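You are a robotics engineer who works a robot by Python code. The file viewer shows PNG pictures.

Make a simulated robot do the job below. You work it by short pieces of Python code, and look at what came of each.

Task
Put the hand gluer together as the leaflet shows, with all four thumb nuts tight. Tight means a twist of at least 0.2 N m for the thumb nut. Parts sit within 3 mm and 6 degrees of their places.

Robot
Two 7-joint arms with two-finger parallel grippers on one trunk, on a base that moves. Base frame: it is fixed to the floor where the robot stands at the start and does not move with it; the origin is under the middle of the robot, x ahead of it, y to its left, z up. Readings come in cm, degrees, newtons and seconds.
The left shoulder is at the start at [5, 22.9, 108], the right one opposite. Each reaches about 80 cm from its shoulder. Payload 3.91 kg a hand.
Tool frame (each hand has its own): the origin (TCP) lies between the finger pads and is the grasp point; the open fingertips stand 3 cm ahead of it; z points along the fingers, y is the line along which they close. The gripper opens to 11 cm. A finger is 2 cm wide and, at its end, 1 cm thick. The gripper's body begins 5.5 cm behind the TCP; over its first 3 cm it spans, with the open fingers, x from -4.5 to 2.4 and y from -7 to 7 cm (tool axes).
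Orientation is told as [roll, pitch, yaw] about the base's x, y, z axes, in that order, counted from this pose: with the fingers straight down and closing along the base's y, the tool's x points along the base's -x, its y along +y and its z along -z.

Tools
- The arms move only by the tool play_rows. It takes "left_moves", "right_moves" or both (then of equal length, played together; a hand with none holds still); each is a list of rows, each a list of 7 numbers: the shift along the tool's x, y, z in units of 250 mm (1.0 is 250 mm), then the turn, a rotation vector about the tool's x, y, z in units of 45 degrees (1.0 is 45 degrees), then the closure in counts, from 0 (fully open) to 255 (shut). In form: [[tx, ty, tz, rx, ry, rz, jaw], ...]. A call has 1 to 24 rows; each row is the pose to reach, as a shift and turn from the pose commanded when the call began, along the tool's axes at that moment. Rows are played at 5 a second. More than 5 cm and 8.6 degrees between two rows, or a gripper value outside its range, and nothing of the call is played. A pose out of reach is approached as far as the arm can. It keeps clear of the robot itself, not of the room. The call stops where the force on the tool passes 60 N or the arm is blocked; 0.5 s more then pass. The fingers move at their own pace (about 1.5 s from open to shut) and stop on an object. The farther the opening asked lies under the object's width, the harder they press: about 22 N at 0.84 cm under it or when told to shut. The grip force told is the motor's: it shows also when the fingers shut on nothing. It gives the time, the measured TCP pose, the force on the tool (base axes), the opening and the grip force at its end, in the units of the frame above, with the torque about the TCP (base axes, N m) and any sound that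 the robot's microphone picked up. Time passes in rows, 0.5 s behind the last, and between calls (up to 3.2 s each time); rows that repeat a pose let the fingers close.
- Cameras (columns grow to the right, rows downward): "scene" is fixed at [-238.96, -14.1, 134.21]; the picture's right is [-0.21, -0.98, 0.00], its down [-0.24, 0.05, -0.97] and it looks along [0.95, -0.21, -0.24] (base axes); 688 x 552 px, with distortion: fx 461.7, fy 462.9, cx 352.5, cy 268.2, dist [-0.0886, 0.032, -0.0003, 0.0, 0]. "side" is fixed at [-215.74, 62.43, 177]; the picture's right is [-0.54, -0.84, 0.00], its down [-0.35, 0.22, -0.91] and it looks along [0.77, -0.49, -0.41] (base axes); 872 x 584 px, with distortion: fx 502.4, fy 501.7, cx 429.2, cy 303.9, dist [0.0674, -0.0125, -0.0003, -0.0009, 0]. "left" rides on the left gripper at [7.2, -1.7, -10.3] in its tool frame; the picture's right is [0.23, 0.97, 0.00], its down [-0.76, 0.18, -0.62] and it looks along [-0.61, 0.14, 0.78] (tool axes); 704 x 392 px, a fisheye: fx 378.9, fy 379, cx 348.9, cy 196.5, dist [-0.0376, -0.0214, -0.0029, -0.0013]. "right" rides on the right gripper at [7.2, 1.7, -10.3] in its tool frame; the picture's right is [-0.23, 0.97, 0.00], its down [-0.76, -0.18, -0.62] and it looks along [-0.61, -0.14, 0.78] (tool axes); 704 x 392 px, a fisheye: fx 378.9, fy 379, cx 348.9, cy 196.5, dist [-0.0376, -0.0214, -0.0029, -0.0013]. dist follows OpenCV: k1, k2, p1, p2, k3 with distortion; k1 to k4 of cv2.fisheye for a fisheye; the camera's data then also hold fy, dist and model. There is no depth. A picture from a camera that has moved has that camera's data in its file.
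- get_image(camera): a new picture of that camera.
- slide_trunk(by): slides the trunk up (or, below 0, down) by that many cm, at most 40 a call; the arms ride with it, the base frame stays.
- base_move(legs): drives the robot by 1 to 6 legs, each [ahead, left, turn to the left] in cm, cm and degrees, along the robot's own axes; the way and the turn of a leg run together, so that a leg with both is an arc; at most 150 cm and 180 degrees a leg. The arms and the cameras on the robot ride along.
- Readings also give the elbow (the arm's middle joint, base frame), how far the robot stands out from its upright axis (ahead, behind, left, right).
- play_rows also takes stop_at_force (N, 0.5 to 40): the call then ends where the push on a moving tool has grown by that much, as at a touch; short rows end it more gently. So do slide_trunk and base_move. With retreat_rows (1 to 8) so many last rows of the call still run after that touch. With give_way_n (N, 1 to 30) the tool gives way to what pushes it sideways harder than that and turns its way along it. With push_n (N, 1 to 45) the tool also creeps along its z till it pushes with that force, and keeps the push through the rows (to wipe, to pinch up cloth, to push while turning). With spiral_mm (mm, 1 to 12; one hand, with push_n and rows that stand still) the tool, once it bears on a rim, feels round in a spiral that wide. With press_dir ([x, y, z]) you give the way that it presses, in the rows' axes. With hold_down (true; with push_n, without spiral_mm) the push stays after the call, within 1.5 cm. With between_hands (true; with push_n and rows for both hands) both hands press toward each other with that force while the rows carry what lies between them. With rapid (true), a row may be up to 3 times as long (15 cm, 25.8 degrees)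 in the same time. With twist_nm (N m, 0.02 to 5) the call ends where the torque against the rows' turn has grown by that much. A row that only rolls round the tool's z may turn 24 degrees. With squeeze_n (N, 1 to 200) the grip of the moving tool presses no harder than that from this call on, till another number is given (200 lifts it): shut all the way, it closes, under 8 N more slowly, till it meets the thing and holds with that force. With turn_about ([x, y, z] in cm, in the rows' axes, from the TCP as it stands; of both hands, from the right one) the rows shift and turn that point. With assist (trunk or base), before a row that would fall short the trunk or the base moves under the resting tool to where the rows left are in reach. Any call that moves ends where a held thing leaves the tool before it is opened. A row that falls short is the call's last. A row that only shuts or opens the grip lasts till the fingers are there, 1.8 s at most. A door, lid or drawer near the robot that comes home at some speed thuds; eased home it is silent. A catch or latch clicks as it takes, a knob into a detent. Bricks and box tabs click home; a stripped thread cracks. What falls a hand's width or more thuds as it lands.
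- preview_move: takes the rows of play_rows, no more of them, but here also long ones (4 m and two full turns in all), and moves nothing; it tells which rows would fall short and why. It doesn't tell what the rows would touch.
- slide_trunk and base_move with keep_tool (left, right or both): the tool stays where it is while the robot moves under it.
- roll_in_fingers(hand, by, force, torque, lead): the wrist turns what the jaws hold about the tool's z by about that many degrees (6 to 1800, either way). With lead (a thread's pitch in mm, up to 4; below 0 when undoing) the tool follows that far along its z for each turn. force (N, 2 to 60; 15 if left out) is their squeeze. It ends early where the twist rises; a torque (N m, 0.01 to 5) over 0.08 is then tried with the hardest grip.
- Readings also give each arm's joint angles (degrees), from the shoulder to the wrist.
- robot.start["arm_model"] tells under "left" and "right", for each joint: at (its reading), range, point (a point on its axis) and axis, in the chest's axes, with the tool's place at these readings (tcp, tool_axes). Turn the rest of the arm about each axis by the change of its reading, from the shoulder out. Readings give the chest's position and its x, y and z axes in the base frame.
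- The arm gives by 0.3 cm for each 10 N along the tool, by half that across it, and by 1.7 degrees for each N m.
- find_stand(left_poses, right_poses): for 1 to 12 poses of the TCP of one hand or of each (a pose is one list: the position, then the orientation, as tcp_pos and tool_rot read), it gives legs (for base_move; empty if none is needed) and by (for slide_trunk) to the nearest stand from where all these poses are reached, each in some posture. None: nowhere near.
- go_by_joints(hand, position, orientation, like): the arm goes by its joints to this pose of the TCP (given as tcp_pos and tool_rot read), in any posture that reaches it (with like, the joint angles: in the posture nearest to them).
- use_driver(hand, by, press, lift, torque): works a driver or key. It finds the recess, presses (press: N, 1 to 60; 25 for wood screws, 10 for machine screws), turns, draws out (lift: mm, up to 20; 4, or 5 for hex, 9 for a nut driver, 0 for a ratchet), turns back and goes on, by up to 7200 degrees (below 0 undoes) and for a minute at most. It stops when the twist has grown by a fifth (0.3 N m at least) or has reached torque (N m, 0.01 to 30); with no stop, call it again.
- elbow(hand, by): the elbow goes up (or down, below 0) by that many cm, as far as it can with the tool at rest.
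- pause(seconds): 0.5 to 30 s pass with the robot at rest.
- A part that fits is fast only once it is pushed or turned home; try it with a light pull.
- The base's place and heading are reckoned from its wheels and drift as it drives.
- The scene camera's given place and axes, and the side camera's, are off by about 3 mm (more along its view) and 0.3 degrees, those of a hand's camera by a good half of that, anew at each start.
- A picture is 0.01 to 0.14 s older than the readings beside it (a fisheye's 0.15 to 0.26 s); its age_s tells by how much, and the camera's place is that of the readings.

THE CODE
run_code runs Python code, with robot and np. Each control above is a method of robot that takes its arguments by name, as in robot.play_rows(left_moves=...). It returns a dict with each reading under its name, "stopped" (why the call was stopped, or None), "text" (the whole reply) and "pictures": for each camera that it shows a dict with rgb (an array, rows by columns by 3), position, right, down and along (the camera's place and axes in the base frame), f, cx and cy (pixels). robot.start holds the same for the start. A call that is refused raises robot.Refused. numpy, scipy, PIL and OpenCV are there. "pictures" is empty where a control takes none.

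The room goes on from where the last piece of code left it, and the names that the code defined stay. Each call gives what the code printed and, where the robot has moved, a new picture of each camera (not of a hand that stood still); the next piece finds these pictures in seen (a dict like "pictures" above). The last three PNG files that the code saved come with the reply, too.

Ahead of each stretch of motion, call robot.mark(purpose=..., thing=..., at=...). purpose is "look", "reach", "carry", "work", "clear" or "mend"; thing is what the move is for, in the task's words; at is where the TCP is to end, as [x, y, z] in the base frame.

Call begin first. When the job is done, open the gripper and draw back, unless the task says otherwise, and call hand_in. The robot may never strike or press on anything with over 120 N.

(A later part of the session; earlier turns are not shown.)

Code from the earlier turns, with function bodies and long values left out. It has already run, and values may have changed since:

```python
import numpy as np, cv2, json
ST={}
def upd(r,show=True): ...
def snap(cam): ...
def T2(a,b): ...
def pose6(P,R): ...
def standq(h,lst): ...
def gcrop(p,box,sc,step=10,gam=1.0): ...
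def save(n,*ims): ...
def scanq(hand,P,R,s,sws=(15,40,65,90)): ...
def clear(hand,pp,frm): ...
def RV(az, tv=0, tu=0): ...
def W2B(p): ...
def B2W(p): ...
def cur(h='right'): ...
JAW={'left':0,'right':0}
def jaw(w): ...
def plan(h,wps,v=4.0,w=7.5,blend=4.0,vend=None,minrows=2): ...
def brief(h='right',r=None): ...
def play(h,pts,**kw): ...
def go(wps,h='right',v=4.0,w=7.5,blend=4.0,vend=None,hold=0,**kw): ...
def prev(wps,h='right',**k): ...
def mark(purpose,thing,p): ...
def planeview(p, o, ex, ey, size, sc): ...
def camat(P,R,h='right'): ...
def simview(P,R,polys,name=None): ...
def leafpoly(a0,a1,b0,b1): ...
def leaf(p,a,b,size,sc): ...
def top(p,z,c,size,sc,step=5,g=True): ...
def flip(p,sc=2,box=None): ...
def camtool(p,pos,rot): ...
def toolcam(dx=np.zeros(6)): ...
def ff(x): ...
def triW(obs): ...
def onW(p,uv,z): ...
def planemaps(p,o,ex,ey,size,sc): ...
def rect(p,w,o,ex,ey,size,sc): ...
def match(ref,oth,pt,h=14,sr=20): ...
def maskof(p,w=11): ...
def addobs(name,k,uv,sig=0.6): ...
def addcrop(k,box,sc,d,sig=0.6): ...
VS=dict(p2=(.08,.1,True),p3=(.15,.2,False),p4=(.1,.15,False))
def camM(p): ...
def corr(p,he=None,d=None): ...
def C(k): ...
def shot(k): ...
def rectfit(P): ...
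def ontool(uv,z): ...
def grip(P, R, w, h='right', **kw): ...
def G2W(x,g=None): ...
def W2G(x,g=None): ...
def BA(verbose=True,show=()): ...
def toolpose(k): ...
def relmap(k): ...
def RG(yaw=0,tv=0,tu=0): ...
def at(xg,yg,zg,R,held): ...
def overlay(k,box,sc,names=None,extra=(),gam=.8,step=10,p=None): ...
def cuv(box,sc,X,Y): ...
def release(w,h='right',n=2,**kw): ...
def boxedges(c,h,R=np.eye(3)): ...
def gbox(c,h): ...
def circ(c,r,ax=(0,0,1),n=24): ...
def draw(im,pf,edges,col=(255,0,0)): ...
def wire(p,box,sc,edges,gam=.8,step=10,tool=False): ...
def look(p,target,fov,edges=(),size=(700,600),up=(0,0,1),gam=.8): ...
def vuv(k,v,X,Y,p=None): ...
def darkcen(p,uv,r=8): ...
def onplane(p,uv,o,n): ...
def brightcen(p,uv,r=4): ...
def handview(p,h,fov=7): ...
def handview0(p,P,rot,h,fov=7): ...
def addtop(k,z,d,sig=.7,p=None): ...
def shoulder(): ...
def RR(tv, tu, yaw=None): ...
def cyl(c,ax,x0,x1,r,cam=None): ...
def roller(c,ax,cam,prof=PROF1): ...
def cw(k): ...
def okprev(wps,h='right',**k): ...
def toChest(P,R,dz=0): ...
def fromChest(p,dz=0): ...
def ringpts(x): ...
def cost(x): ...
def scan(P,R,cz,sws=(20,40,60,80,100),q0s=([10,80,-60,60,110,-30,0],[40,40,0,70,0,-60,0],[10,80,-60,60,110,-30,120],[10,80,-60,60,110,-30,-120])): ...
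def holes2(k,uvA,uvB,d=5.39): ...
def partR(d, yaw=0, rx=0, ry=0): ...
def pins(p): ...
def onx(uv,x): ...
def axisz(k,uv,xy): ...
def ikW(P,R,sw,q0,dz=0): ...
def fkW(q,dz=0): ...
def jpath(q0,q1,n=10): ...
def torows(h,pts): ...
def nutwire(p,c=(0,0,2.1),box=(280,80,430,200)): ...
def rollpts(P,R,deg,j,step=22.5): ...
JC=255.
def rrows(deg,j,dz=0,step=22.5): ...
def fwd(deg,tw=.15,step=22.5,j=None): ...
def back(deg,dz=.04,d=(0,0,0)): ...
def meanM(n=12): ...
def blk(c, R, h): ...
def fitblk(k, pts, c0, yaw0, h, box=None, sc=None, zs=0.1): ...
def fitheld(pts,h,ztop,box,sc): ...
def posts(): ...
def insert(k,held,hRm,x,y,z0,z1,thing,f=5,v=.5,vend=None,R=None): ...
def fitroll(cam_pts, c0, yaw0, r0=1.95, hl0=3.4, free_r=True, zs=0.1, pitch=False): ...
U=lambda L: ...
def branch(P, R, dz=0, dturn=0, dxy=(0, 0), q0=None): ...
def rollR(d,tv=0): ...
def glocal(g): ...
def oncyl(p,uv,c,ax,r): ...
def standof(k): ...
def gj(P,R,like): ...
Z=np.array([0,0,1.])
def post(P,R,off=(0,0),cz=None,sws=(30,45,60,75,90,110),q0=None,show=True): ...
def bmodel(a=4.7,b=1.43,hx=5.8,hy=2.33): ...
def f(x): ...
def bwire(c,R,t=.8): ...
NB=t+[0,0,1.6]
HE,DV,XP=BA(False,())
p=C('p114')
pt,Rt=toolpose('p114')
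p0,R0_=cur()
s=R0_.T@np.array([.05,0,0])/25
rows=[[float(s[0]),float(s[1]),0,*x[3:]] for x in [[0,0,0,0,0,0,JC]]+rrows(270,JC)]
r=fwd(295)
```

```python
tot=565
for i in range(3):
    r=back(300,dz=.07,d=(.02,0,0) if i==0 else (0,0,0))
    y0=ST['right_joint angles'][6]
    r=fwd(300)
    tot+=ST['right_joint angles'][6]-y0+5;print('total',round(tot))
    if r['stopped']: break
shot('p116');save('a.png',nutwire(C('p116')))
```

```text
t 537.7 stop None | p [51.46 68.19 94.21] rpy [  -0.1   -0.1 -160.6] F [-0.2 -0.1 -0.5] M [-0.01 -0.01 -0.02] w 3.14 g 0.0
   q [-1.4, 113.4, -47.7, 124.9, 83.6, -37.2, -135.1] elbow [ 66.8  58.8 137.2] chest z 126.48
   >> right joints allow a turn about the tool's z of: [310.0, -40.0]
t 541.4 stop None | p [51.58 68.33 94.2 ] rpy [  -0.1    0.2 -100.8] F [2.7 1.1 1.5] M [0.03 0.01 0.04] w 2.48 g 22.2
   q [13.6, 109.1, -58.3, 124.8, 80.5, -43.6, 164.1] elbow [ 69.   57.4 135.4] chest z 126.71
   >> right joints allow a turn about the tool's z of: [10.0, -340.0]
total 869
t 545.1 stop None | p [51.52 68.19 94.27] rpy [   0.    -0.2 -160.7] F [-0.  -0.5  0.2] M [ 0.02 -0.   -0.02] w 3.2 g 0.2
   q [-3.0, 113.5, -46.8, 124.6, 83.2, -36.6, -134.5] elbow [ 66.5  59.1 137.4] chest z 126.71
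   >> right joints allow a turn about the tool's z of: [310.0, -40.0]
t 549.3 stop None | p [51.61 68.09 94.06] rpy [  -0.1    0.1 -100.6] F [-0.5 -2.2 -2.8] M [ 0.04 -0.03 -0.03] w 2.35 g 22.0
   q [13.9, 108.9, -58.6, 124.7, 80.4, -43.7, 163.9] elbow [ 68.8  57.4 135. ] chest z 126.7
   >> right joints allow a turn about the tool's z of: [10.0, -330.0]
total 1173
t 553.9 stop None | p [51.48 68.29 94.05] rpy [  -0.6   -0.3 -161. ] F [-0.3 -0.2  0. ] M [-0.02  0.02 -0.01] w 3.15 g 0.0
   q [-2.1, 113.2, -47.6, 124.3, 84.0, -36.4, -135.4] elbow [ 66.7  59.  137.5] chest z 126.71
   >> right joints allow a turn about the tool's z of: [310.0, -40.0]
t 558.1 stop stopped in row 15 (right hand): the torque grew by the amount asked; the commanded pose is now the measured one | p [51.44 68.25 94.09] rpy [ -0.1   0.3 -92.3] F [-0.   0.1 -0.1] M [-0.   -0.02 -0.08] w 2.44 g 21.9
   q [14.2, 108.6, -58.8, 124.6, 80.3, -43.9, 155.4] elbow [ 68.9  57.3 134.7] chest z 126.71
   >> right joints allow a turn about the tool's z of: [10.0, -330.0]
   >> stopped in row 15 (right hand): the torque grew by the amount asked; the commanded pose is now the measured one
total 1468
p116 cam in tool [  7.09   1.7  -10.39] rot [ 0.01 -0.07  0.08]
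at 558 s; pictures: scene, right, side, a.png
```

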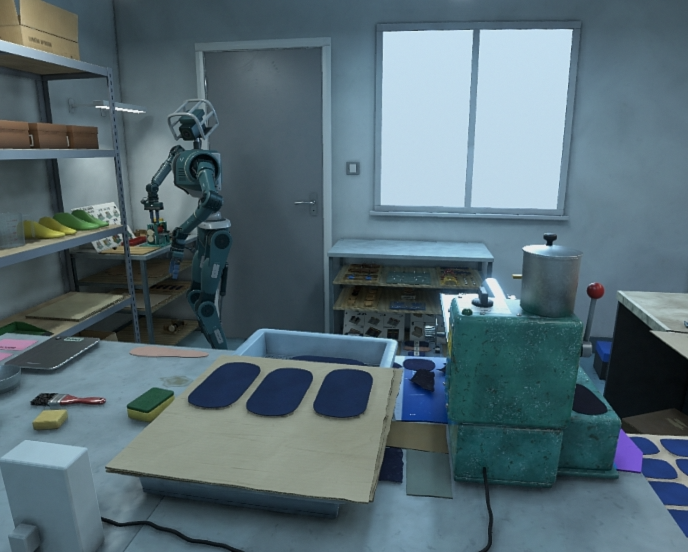

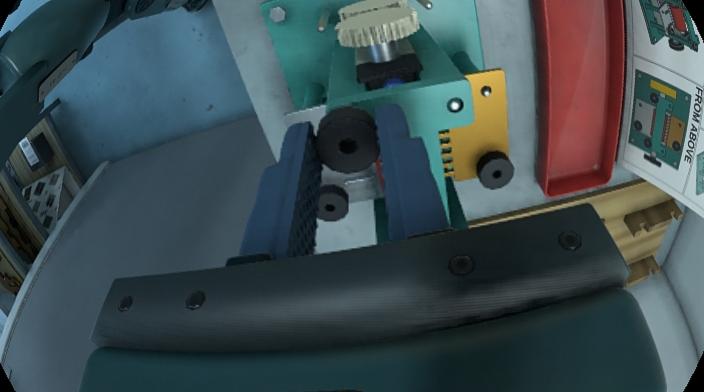

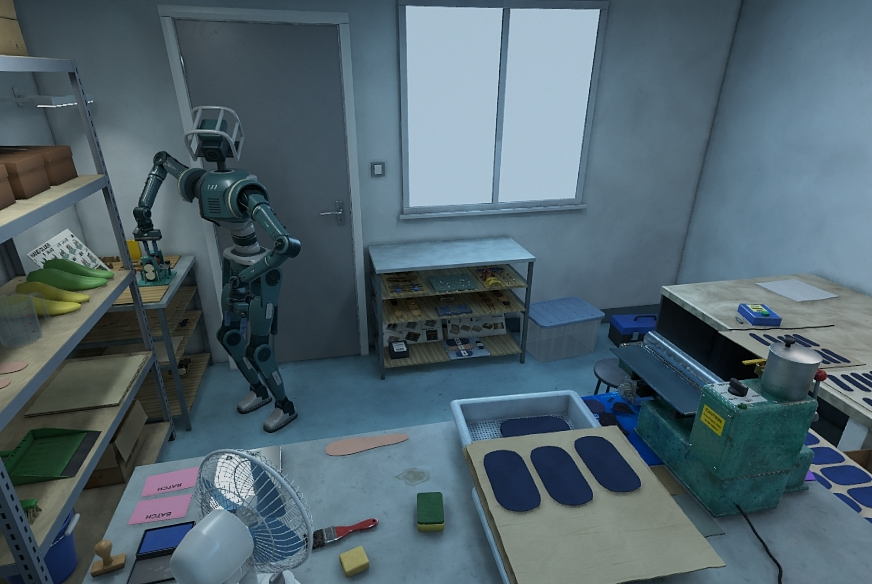

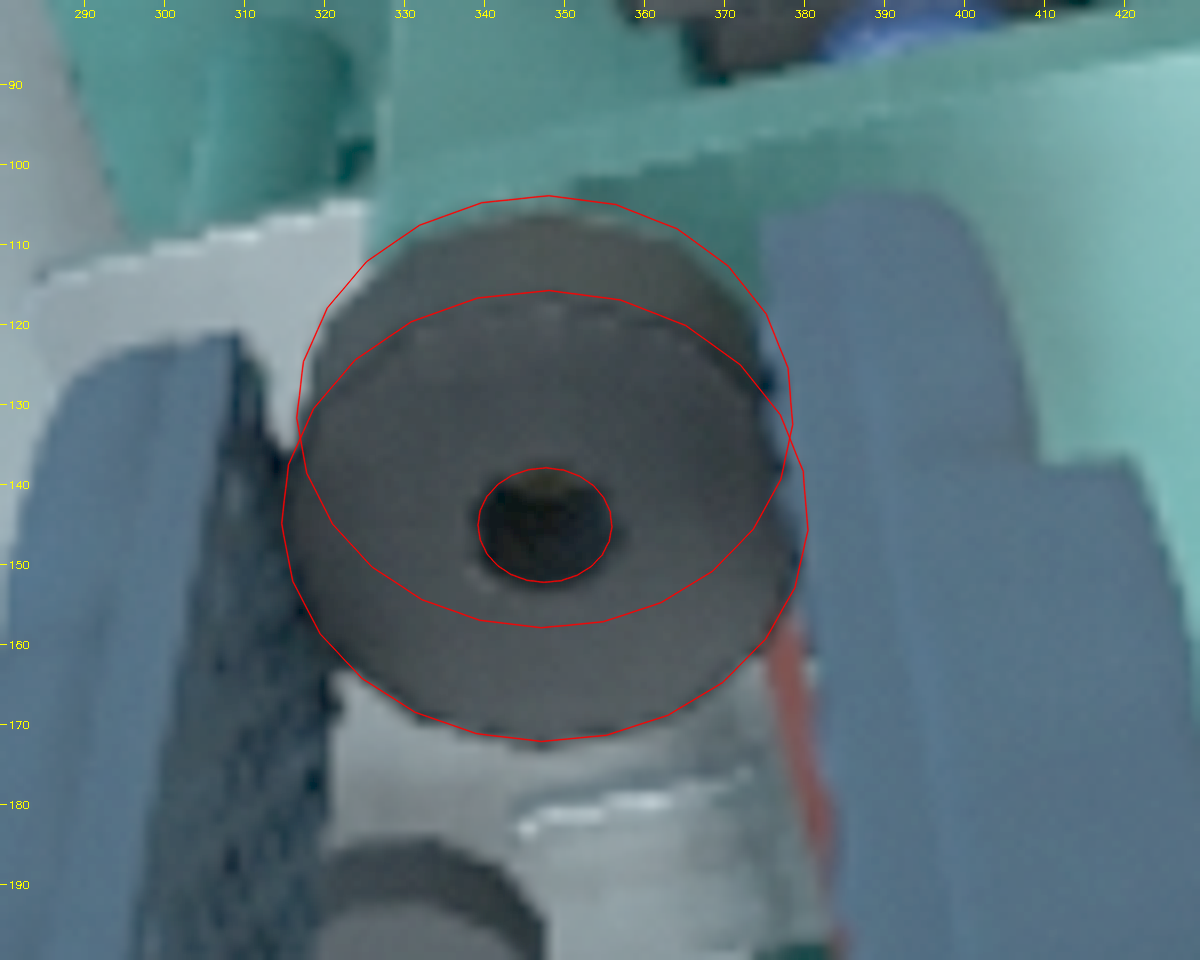

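```python
r=back(120,dz=.04)
r=upd(robot.play_rows(right_moves=[[0,0,0,0,0,0,JC]]+rrows(103,JC,0,4.5),twist_nm=.29),False);JAW['right']=JC;brief('right',r)
shot('p117');save('a.png',nutwire(C('p117')))
```

```text
t 560.4 stop None | p [51.42 68.19 94.1 ] rpy [ 0.1  0.  28.2] F [ 0.4 -0.3  0. ] M [0.04 0.01 0.  ] w 3.11 g 0.1
   q [7.4, 110.1, -53.9, 124.7, 80.9, -41.4, 35.9] elbow [ 68.   58.1 135.8] chest z 126.71
   >> right joints allow a turn about the tool's z of: [130.0, -210.0]
t 567.3 stop stopped in row 22 (right hand): the torque grew by the amount asked; the commanded pose is now the measured one | p [51.47 68.24 94.07] rpy [  0.1   0.2 -55.6] F [0.3 0.1 0.2] M [ 0.01  0.01 -0.13] w 2.36 g 22.0
   q [12.1, 109.1, -57.3, 124.6, 80.6, -43.1, 118.9] elbow [ 68.8  57.3 134.8] chest z 126.71
   >> right joints allow a turn about the tool's z of: [50.0, -290.0]
   >> stopped in row 22 (right hand): the torque grew by the amount asked; the commanded pose is now the measured one
p117 cam in tool [  7.09   1.7  -10.35] rot [0.23 0.07 0.15]
at 567 s; pictures: scene, right, side, a.png
```

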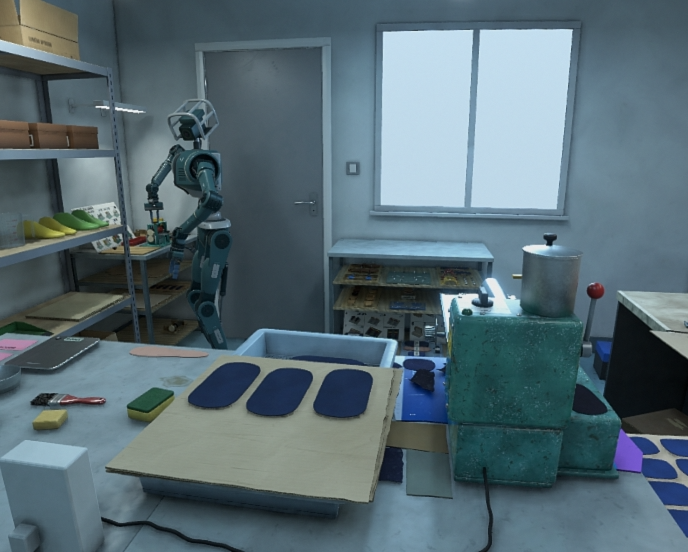

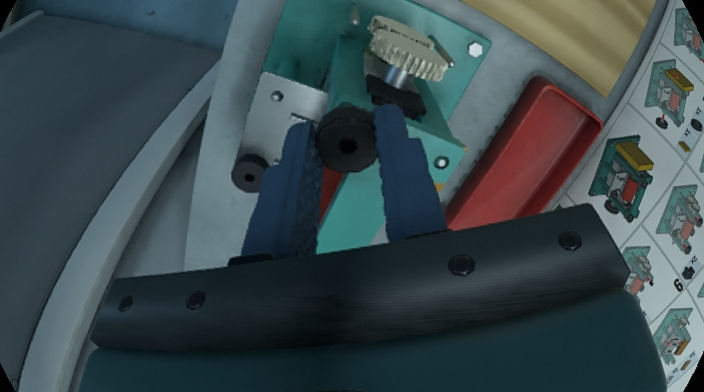

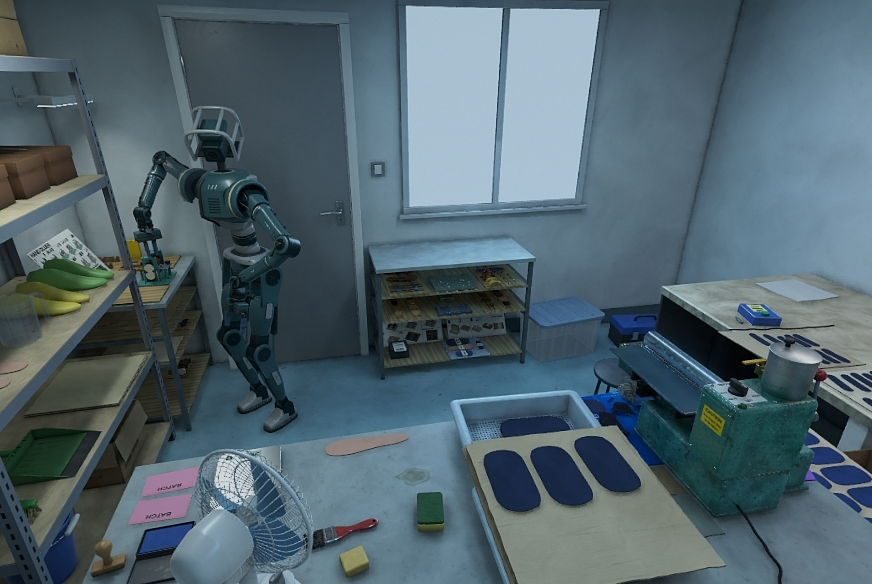

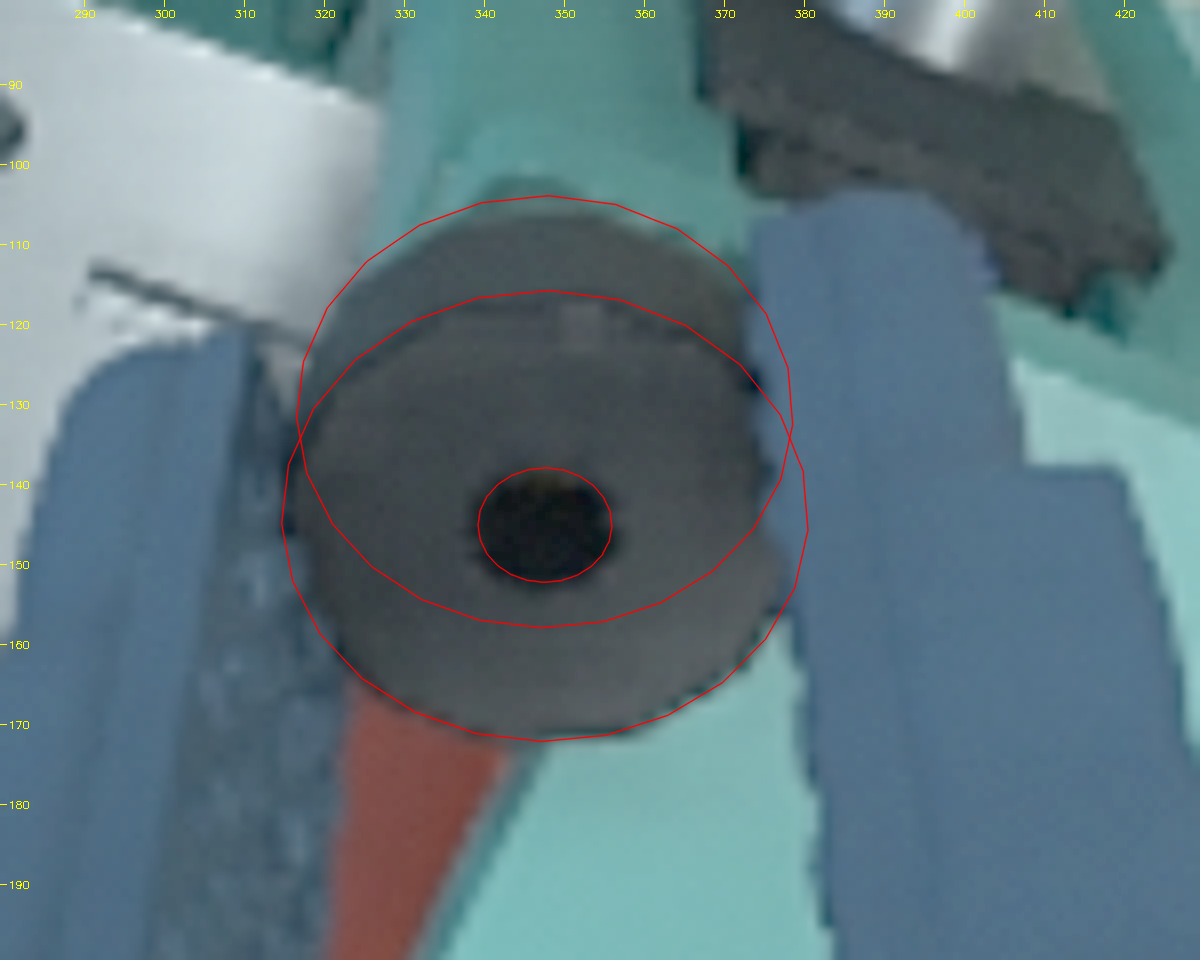

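```python
r=upd(robot.play_rows(right_moves=rrows(10,JC,0,3.4)),False);brief('right',r)
```

```text
t 568.2 stop None | p [51.47 68.24 94.06] rpy [  0.1   0.2 -64.6] F [-0.5  0.8  0.6] M [ 0.02 -0.    0.25] w 2.36 g 22.2
   q [12.6, 109.0, -57.7, 124.6, 80.5, -43.2, 128.0] elbow [ 69.   57.7 134.9] chest z 126.71
   >> right joints allow a turn about the tool's z of: [40.0, -300.0]
at 568 s; pictures: scene, right, side
```

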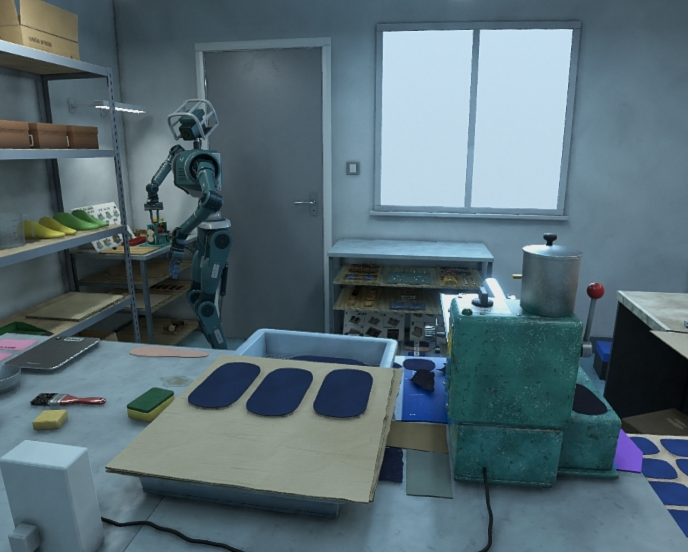

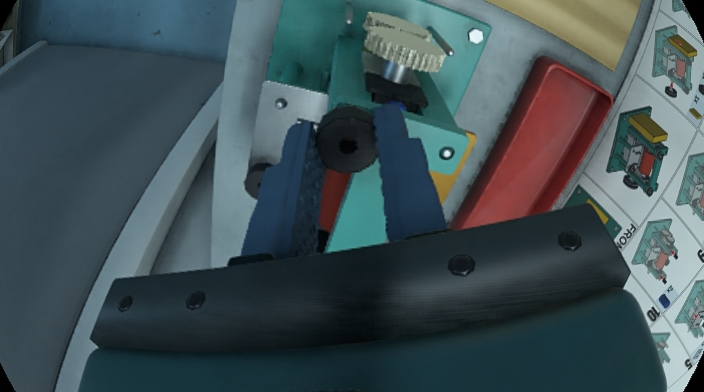

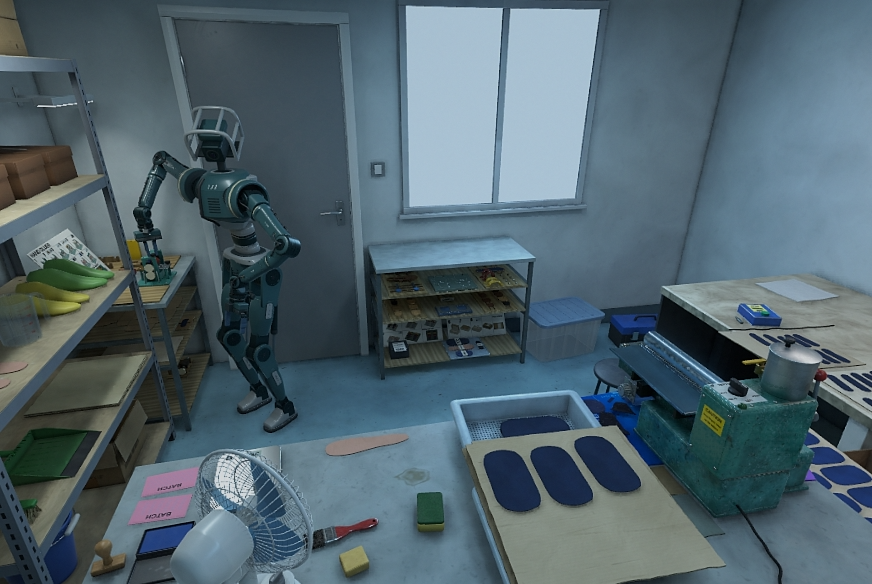

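```python
r=upd(robot.play_rows(right_moves=rrows(24,JC,0,4)),False);brief('right',r)
shot('p118');save('a.png',nutwire(C('p118')))
```

```text
t 569.7 stop None | p [51.45 68.24 94.06] rpy [  0.2   0.2 -88.5] F [0.3 1.6 0. ] M [ 0.05 -0.    0.3 ] w 2.37 g 21.5
   q [13.8, 108.7, -58.6, 124.6, 80.1, -43.7, 151.9] elbow [ 68.8  57.3 134.9] chest z 126.71
   >> right joints allow a turn about the tool's z of: [20.0, -320.0]
p118 cam in tool [  7.14   1.75 -10.47] rot [0.2  0.15 0.01]
at 570 s; pictures: scene, right, side, a.png
```

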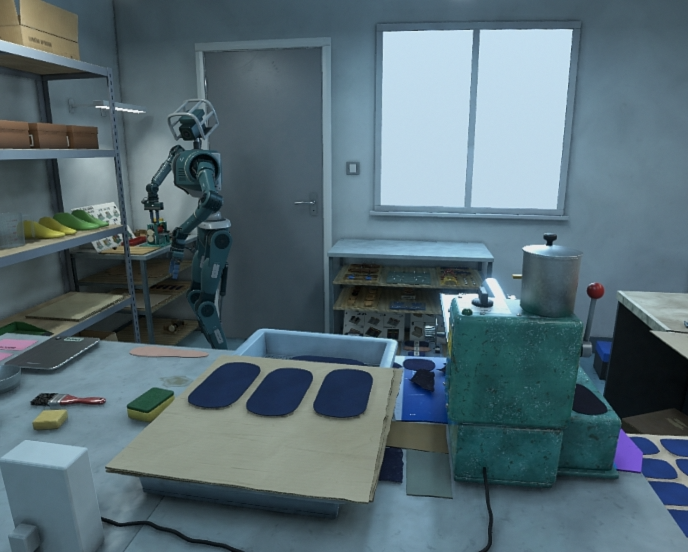

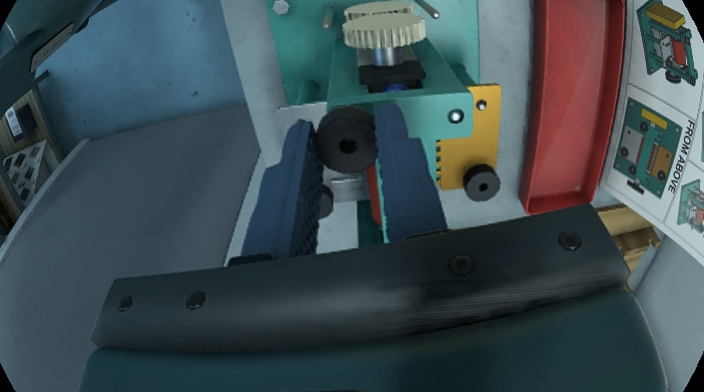

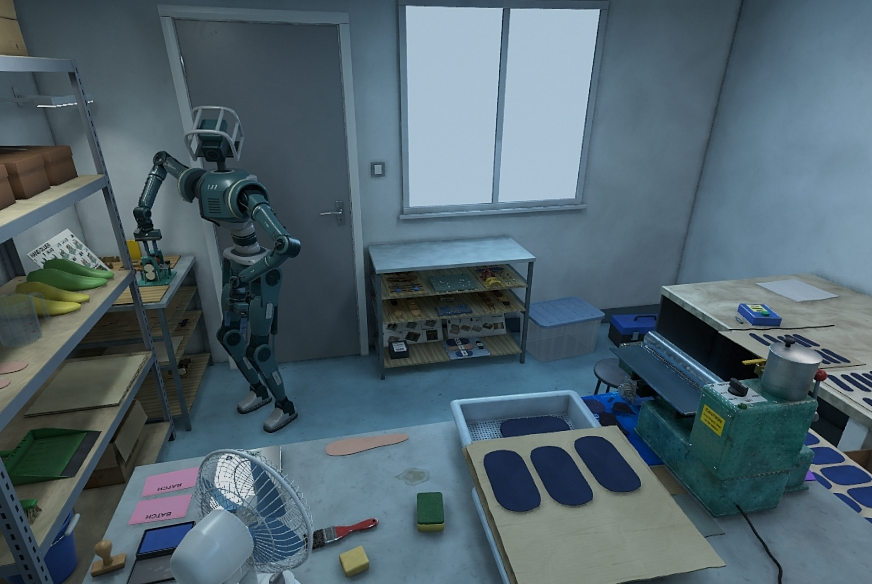

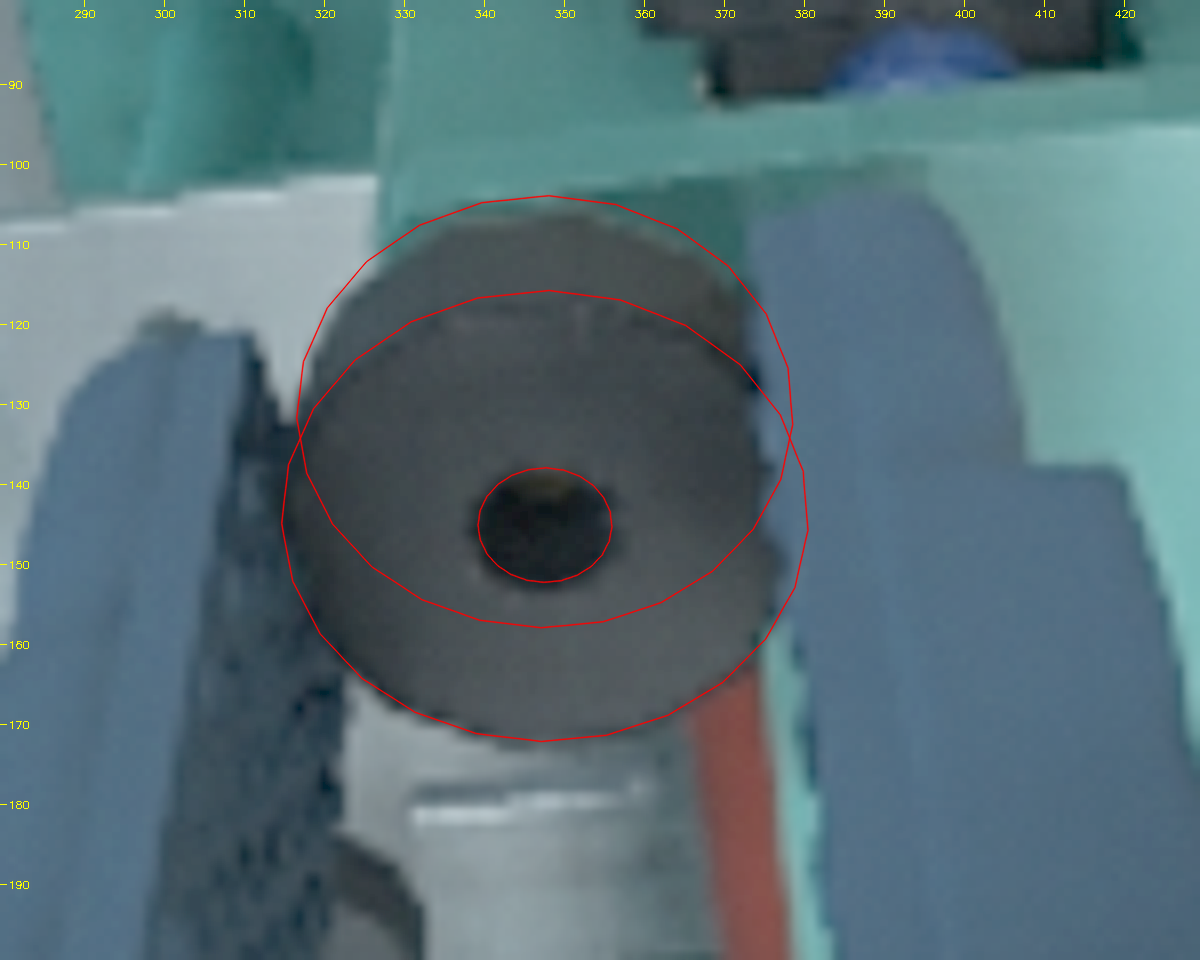

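```python
p0,R0_=cur()
wp=[(p0+[0,0,2.8],R0_,jaw(3.7)),([42,78,96],RV(-15),None),([33.3,86.8,89],RV(53),None),([33.3,86.8,83.6],RV(53),None)]
ok=okprev(wp,blend=2.0,w=8.3);ok2=okprev(wp+[([33.3,86.8,80.5],RV(53),None)],blend=2.0,w=8.3)
qb,e,s_=ikW([33.3,86.8,83.6],RV(53),75,[35,35,-32,67,45,-87,0]);qa,e,s_=ikW(p0+[-1,1,3.5],R0_,135,ST['right_joint angles']);print(np.round(qa),np.round(qb));jpath(qa,qb)
```

```text
23 rows: every row is in reach
24 rows: every row is in reach
[  4. 116. -46. 126.  89. -42. 149.] [ 41.  48. -52.  65.  63. -75.  -7.]
0.0 tcp [50.5 69.2 97.6] tip [50.4 69.2 94.6] z [-0.  0. -1.] cam [ 43.  71. 108.] elb [ 67.  58. 139.] wr [ 51.  69. 117.]
0.1 tcp [50.2 72.4 96.1] tip [50.2 72.5 93.1] z [-0.02  0.04 -1.  ] cam [ 43.  72. 107.] elb [ 68.  58. 135.] wr [ 51.  72. 115.]
0.2 tcp [49.8 75.2 94.6] tip [49.7 75.4 91.6] z [-0.04  0.07 -1.  ] cam [ 43.  73. 105.] elb [ 69.  59. 132.] wr [ 51.  74. 114.]
0.3 tcp [49.2 77.8 93. ] tip [49. 78. 90.] z [-0.05  0.09 -1.  ] cam [ 43.  73. 103.] elb [ 69.  59. 128.] wr [ 50.  76. 112.]
0.4 tcp [48.1 80.  91.3] tip [48.  80.3 88.3] z [-0.05  0.1  -0.99] cam [ 43.  74. 101.] elb [ 68.  60. 125.] wr [ 49.  78. 110.]
0.5 tcp [46.7 82.  89.6] tip [46.5 82.3 86.6] z [-0.05  0.1  -0.99] cam [43. 75. 99.] elb [ 67.  61. 122.] wr [ 48.  80. 108.]
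0.6 tcp [44.8 83.6 88. ] tip [44.7 83.9 85. ] z [-0.05  0.09 -0.99] cam [43. 76. 98.] elb [ 65.  62. 119.] wr [ 46.  82. 107.]
0.7 tcp [42.5 84.9 86.5] tip [42.4 85.1 83.5] z [-0.04  0.07 -1.  ] cam [42. 77. 96.] elb [ 63.  63. 116.] wr [ 43.  83. 105.]
0.8 tcp [39.8 85.9 85.2] tip [39.7 86.  82.2] z [-0.03  0.05 -1.  ] cam [41. 78. 95.] elb [ 60.  64. 114.] wr [ 40.  85. 104.]
0.9 tcp [36.7 86.5 84.2] tip [36.6 86.6 81.2] z [-0.02  0.03 -1.  ] cam [40. 79. 94.] elb [ 57.  65. 112.] wr [ 37.  86. 103.]
1.0 tcp [33.3 86.8 83.6] tip [33.3 86.8 80.6] z [ 0. -0. -1.] cam [38. 81. 94.] elb [ 53.  66. 111.] wr [ 33.  87. 103.]
at 570 s; pictures: scene, side
```

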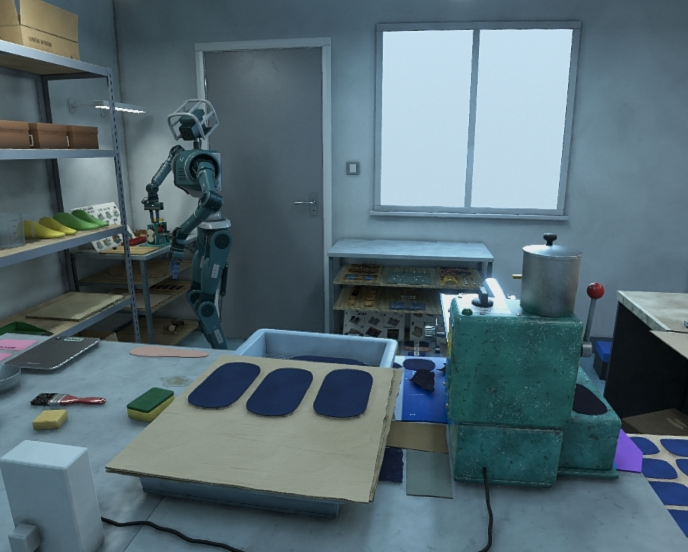

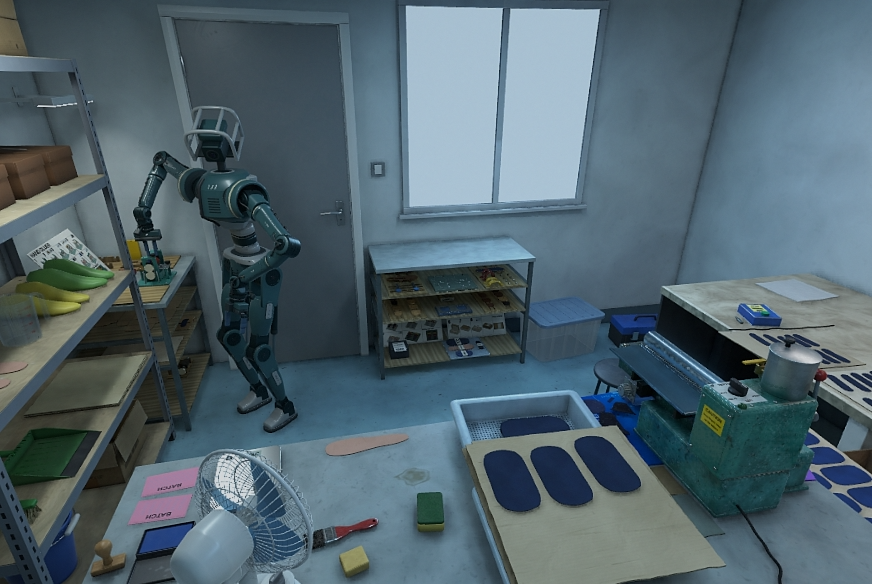

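```python
mark('clear','thumb nut',p0+[0,0,3])
release(3.4)
mark('reach','thumb nut',[33.3,86.8,80.5])
go(wp,blend=2.0,w=8.2,hold=2)
shot('p119');save('a.png',gcrop(C('p119'),(290,60,420,170),7,10,.7))
```

```text
t 570.4 stop None | p [51.46 68.23 94.06] rpy [  0.    0.2 -89.2] F [-0.1 -1.  -1.5] M [-0.02 -0.06 -0.01] w 3.43 g 0.1
   q [13.8, 108.7, -58.6, 124.6, 80.2, -43.7, 152.5] elbow [ 68.8  57.3 134.9] chest z 126.71
   >> right_mean force: [0.17, 0.0, 0.19]
   >> right joints allow a turn about the tool's z of: [20.0, -320.0]
t 575.3 stop None | p [33.27 86.73 83.41] rpy [ 0.  0. 53.] F [-0.8 -0.9 -0.2] M [-0.01 -0.03  0.05] w 3.77 g 0.0
   q [39.1, 47.2, -48.5, 65.5, 60.7, -76.8, -7.1] elbow [ 52.9  65.1 110.6] chest z 126.71
   >> right_mean force: [-0.02, -0.11, -0.33]
   >> right joints allow a turn about the tool's z of: [240.0, -170.0]
p119 cam in tool [  7.45   1.73 -10.33] rot [ 0.06 -0.02 -0.12]
at 575 s; pictures: scene, right, side, a.png
```

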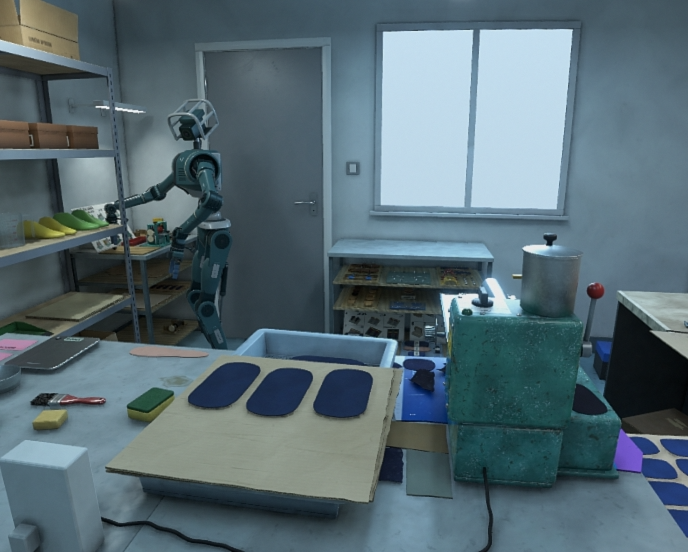

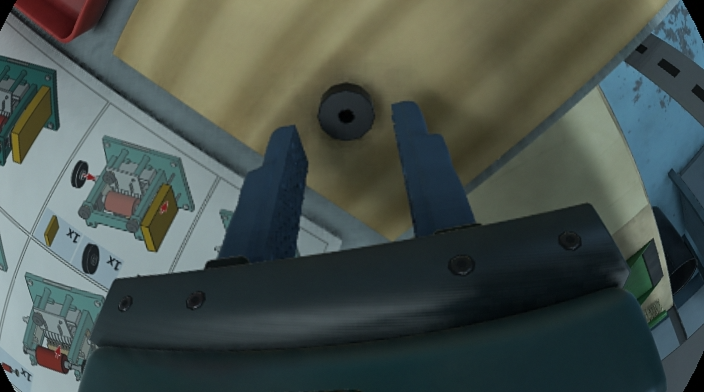

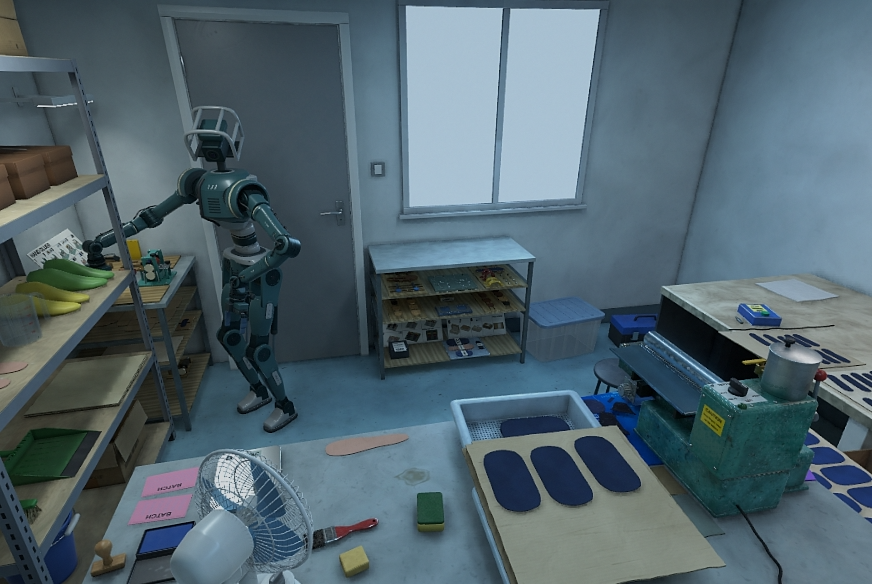

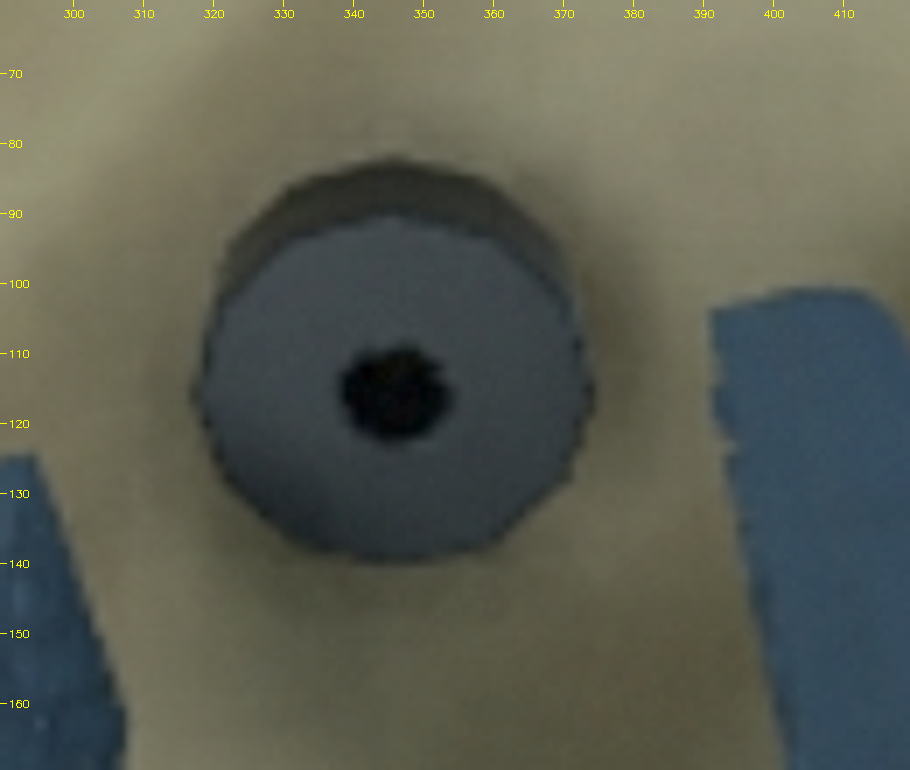

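```python
p=C('p119');box=(290,60)
V=[onplane(p,cuv(box,7,*q),Z*78.42,Z) for q in ((395,214),(597,396),(398,566),(191,392))];c=np.mean(V,0)
an=[np.degrees(np.arctan2(*(v-c)[1::-1]))%30 for v in V];print(c,an,toolpose('p119')[0])
yw=np.mean(an)+45
m=relmap('p119');Pm,Rm=m([c[0],c[1],80.5],RV(yw));wp=[(Pm,Rm,None)]
if okprev(wp):
    r=go(wp,v=1.5,stop_at_force=6)
    if not r['stopped']:
        r=release(1.4,n=2)
        shot('p120');save('a.png',nutwire(C('p120')))
        print(darkcen(C('p120'),(347,144)))
        print('right stud');post(G2W([5.8,-2.34,18.0]),RG(150),sws=(50,70,90,110,130,150),q0=[-30,45,30,110,50,-90,-110]);post(G2W([5.8,-2.34,18.0]),RG(150),sws=(110,130,150),q0=[10,115,-50,120,85,-35,-110])
```

```text
[33.37 86.66 78.42] [np.float64(9.92620884303458), np.float64(9.716290781290041), np.float64(10.646969105929827), np.float64(8.84582036792927)] [33.4  86.51 83.3 ]
3 rows: every row is in reach
t 576.9 stop None | p [33.21 86.82 80.62] rpy [ 0.1  0.  54.8] F [-0.9 -1.   0.6] M [-0.01 -0.   -0.01] w 3.77 g 0.1
   q [39.0, 43.9, -49.2, 59.2, 59.9, -73.4, -11.5] elbow [ 51.4  65.  109.2] chest z 126.71
   >> right joints allow a turn about the tool's z of: [230.0, -160.0]
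t 577.9 stop None | p [33.27 86.85 80.63] rpy [ 0.1  0.  54.8] F [-0.3 -0.3 -0.9] M [ 0.04 -0.01  0.03] w 2.4 g 22.1
   q [38.9, 44.0, -49.2, 59.2, 59.9, -73.4, -11.5] elbow [ 51.4  65.  109.2] chest z 126.71
   >> right_mean force: [0.2, -0.05, 0.17]
   >> right joints allow a turn about the tool's z of: [230.0, -160.0]
p120 cam in tool [  7.36   1.65 -10.46] rot [0.17 0.13 0.07]
[345.92 142.87]
right stud
     (50, [-35, 31, 56, 116, 49, -109, -138], [67, 39, 105])
     (70, [-52, 40, 55, 116, 62, -95, -129], [72, 39, 112])
     (90, [-66, 47, 57, 116, 69, -84, -123], [74, 40, 118])
     (110, [83, 123, -112, 116, 81, -63, -117], [75, 44, 128])
     (130, [51, 118, -96, 116, 90, -46, -116], [73, 49, 135])
     (150, [16, 120, -76, 116, 103, -29, -119], [69, 54, 140])
at 578 s; pictures: scene, right, side, a.png
```

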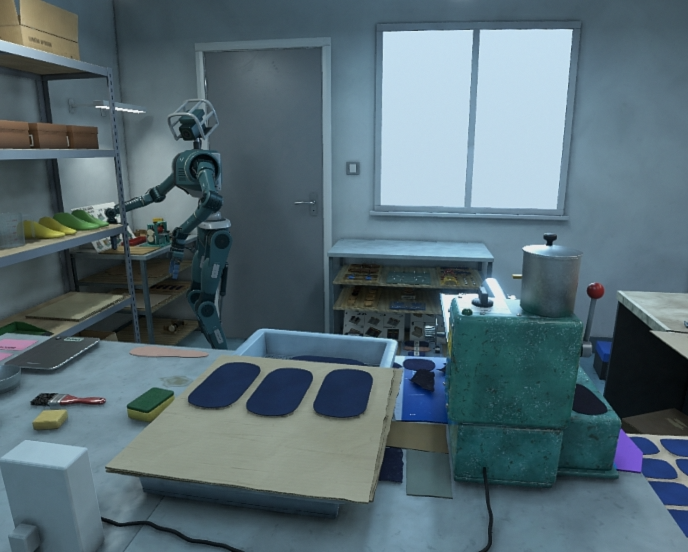

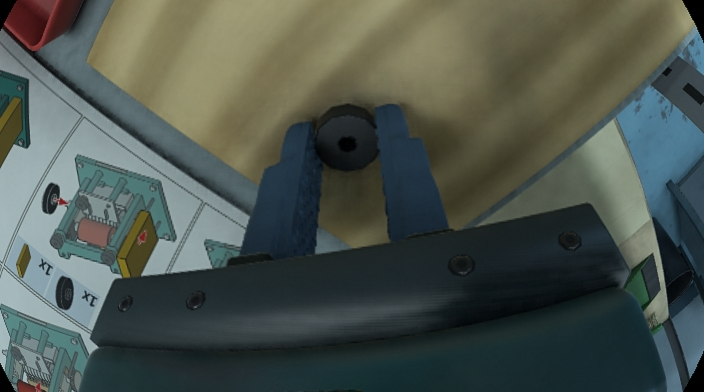

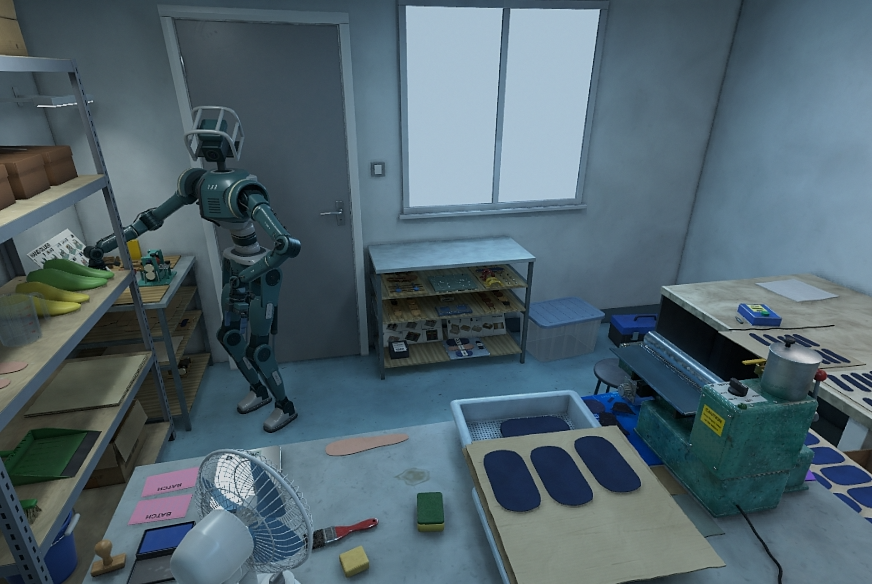

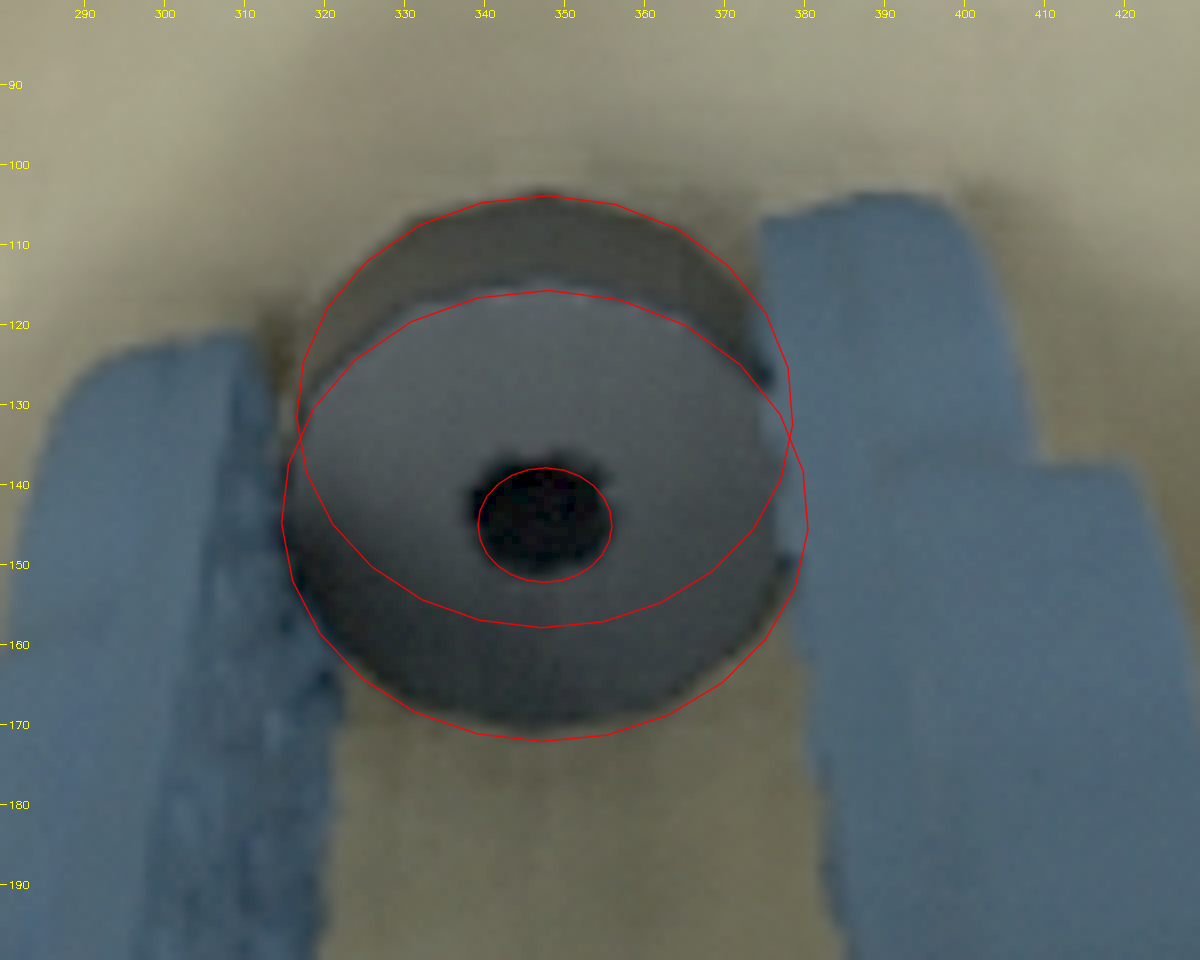

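```python
t=ontool(cuv((280,80),8,540,512),2.15);NB=t+[0,0,1.6];print(NB)
R=RG(160);p0,R0_=cur()
H=at(5.8,-2.34,14.65,R,NB);print(H)
wp=[(p0+[0,0,6],RV(65),None),([46,79,97.5],RG(110),None),(H+[0,0,2.2],R,None),(H,R,None)]
if okprev(wp,blend=2.5):
    mark('carry','thumb nut',H)
    go(wp,blend=2.5,vend=1.0,hold=3)
    shot('p121');save('a.png',overlay('p121',(60,0,520,260),3))
```

```text
[ 0.05 -0.01  3.75]
[63.1  67.83 95.25]
17 rows: every row is in reach
t 582.4 stop None | p [63.08 67.99 95.3 ] rpy [  0.1  -0.4 158.8] F [-0.7  0.1 -0.3] M [-0.01 -0.   -0.05] w 2.35 g 19.4
   q [27.5, 120.0, -81.3, 116.3, 99.5, -35.7, -128.3] elbow [ 70.3  51.5 138.6] chest z 126.28
   >> right_mean force: [-0.22, 0.09, -0.14]
   >> right joints allow a turn about the tool's z of: [350.0, -40.0]
p121 cam in tool [  7.3    1.73 -10.54] rot [0.14 0.14 0.22]
at 582 s; pictures: scene, right, side, a.png
```

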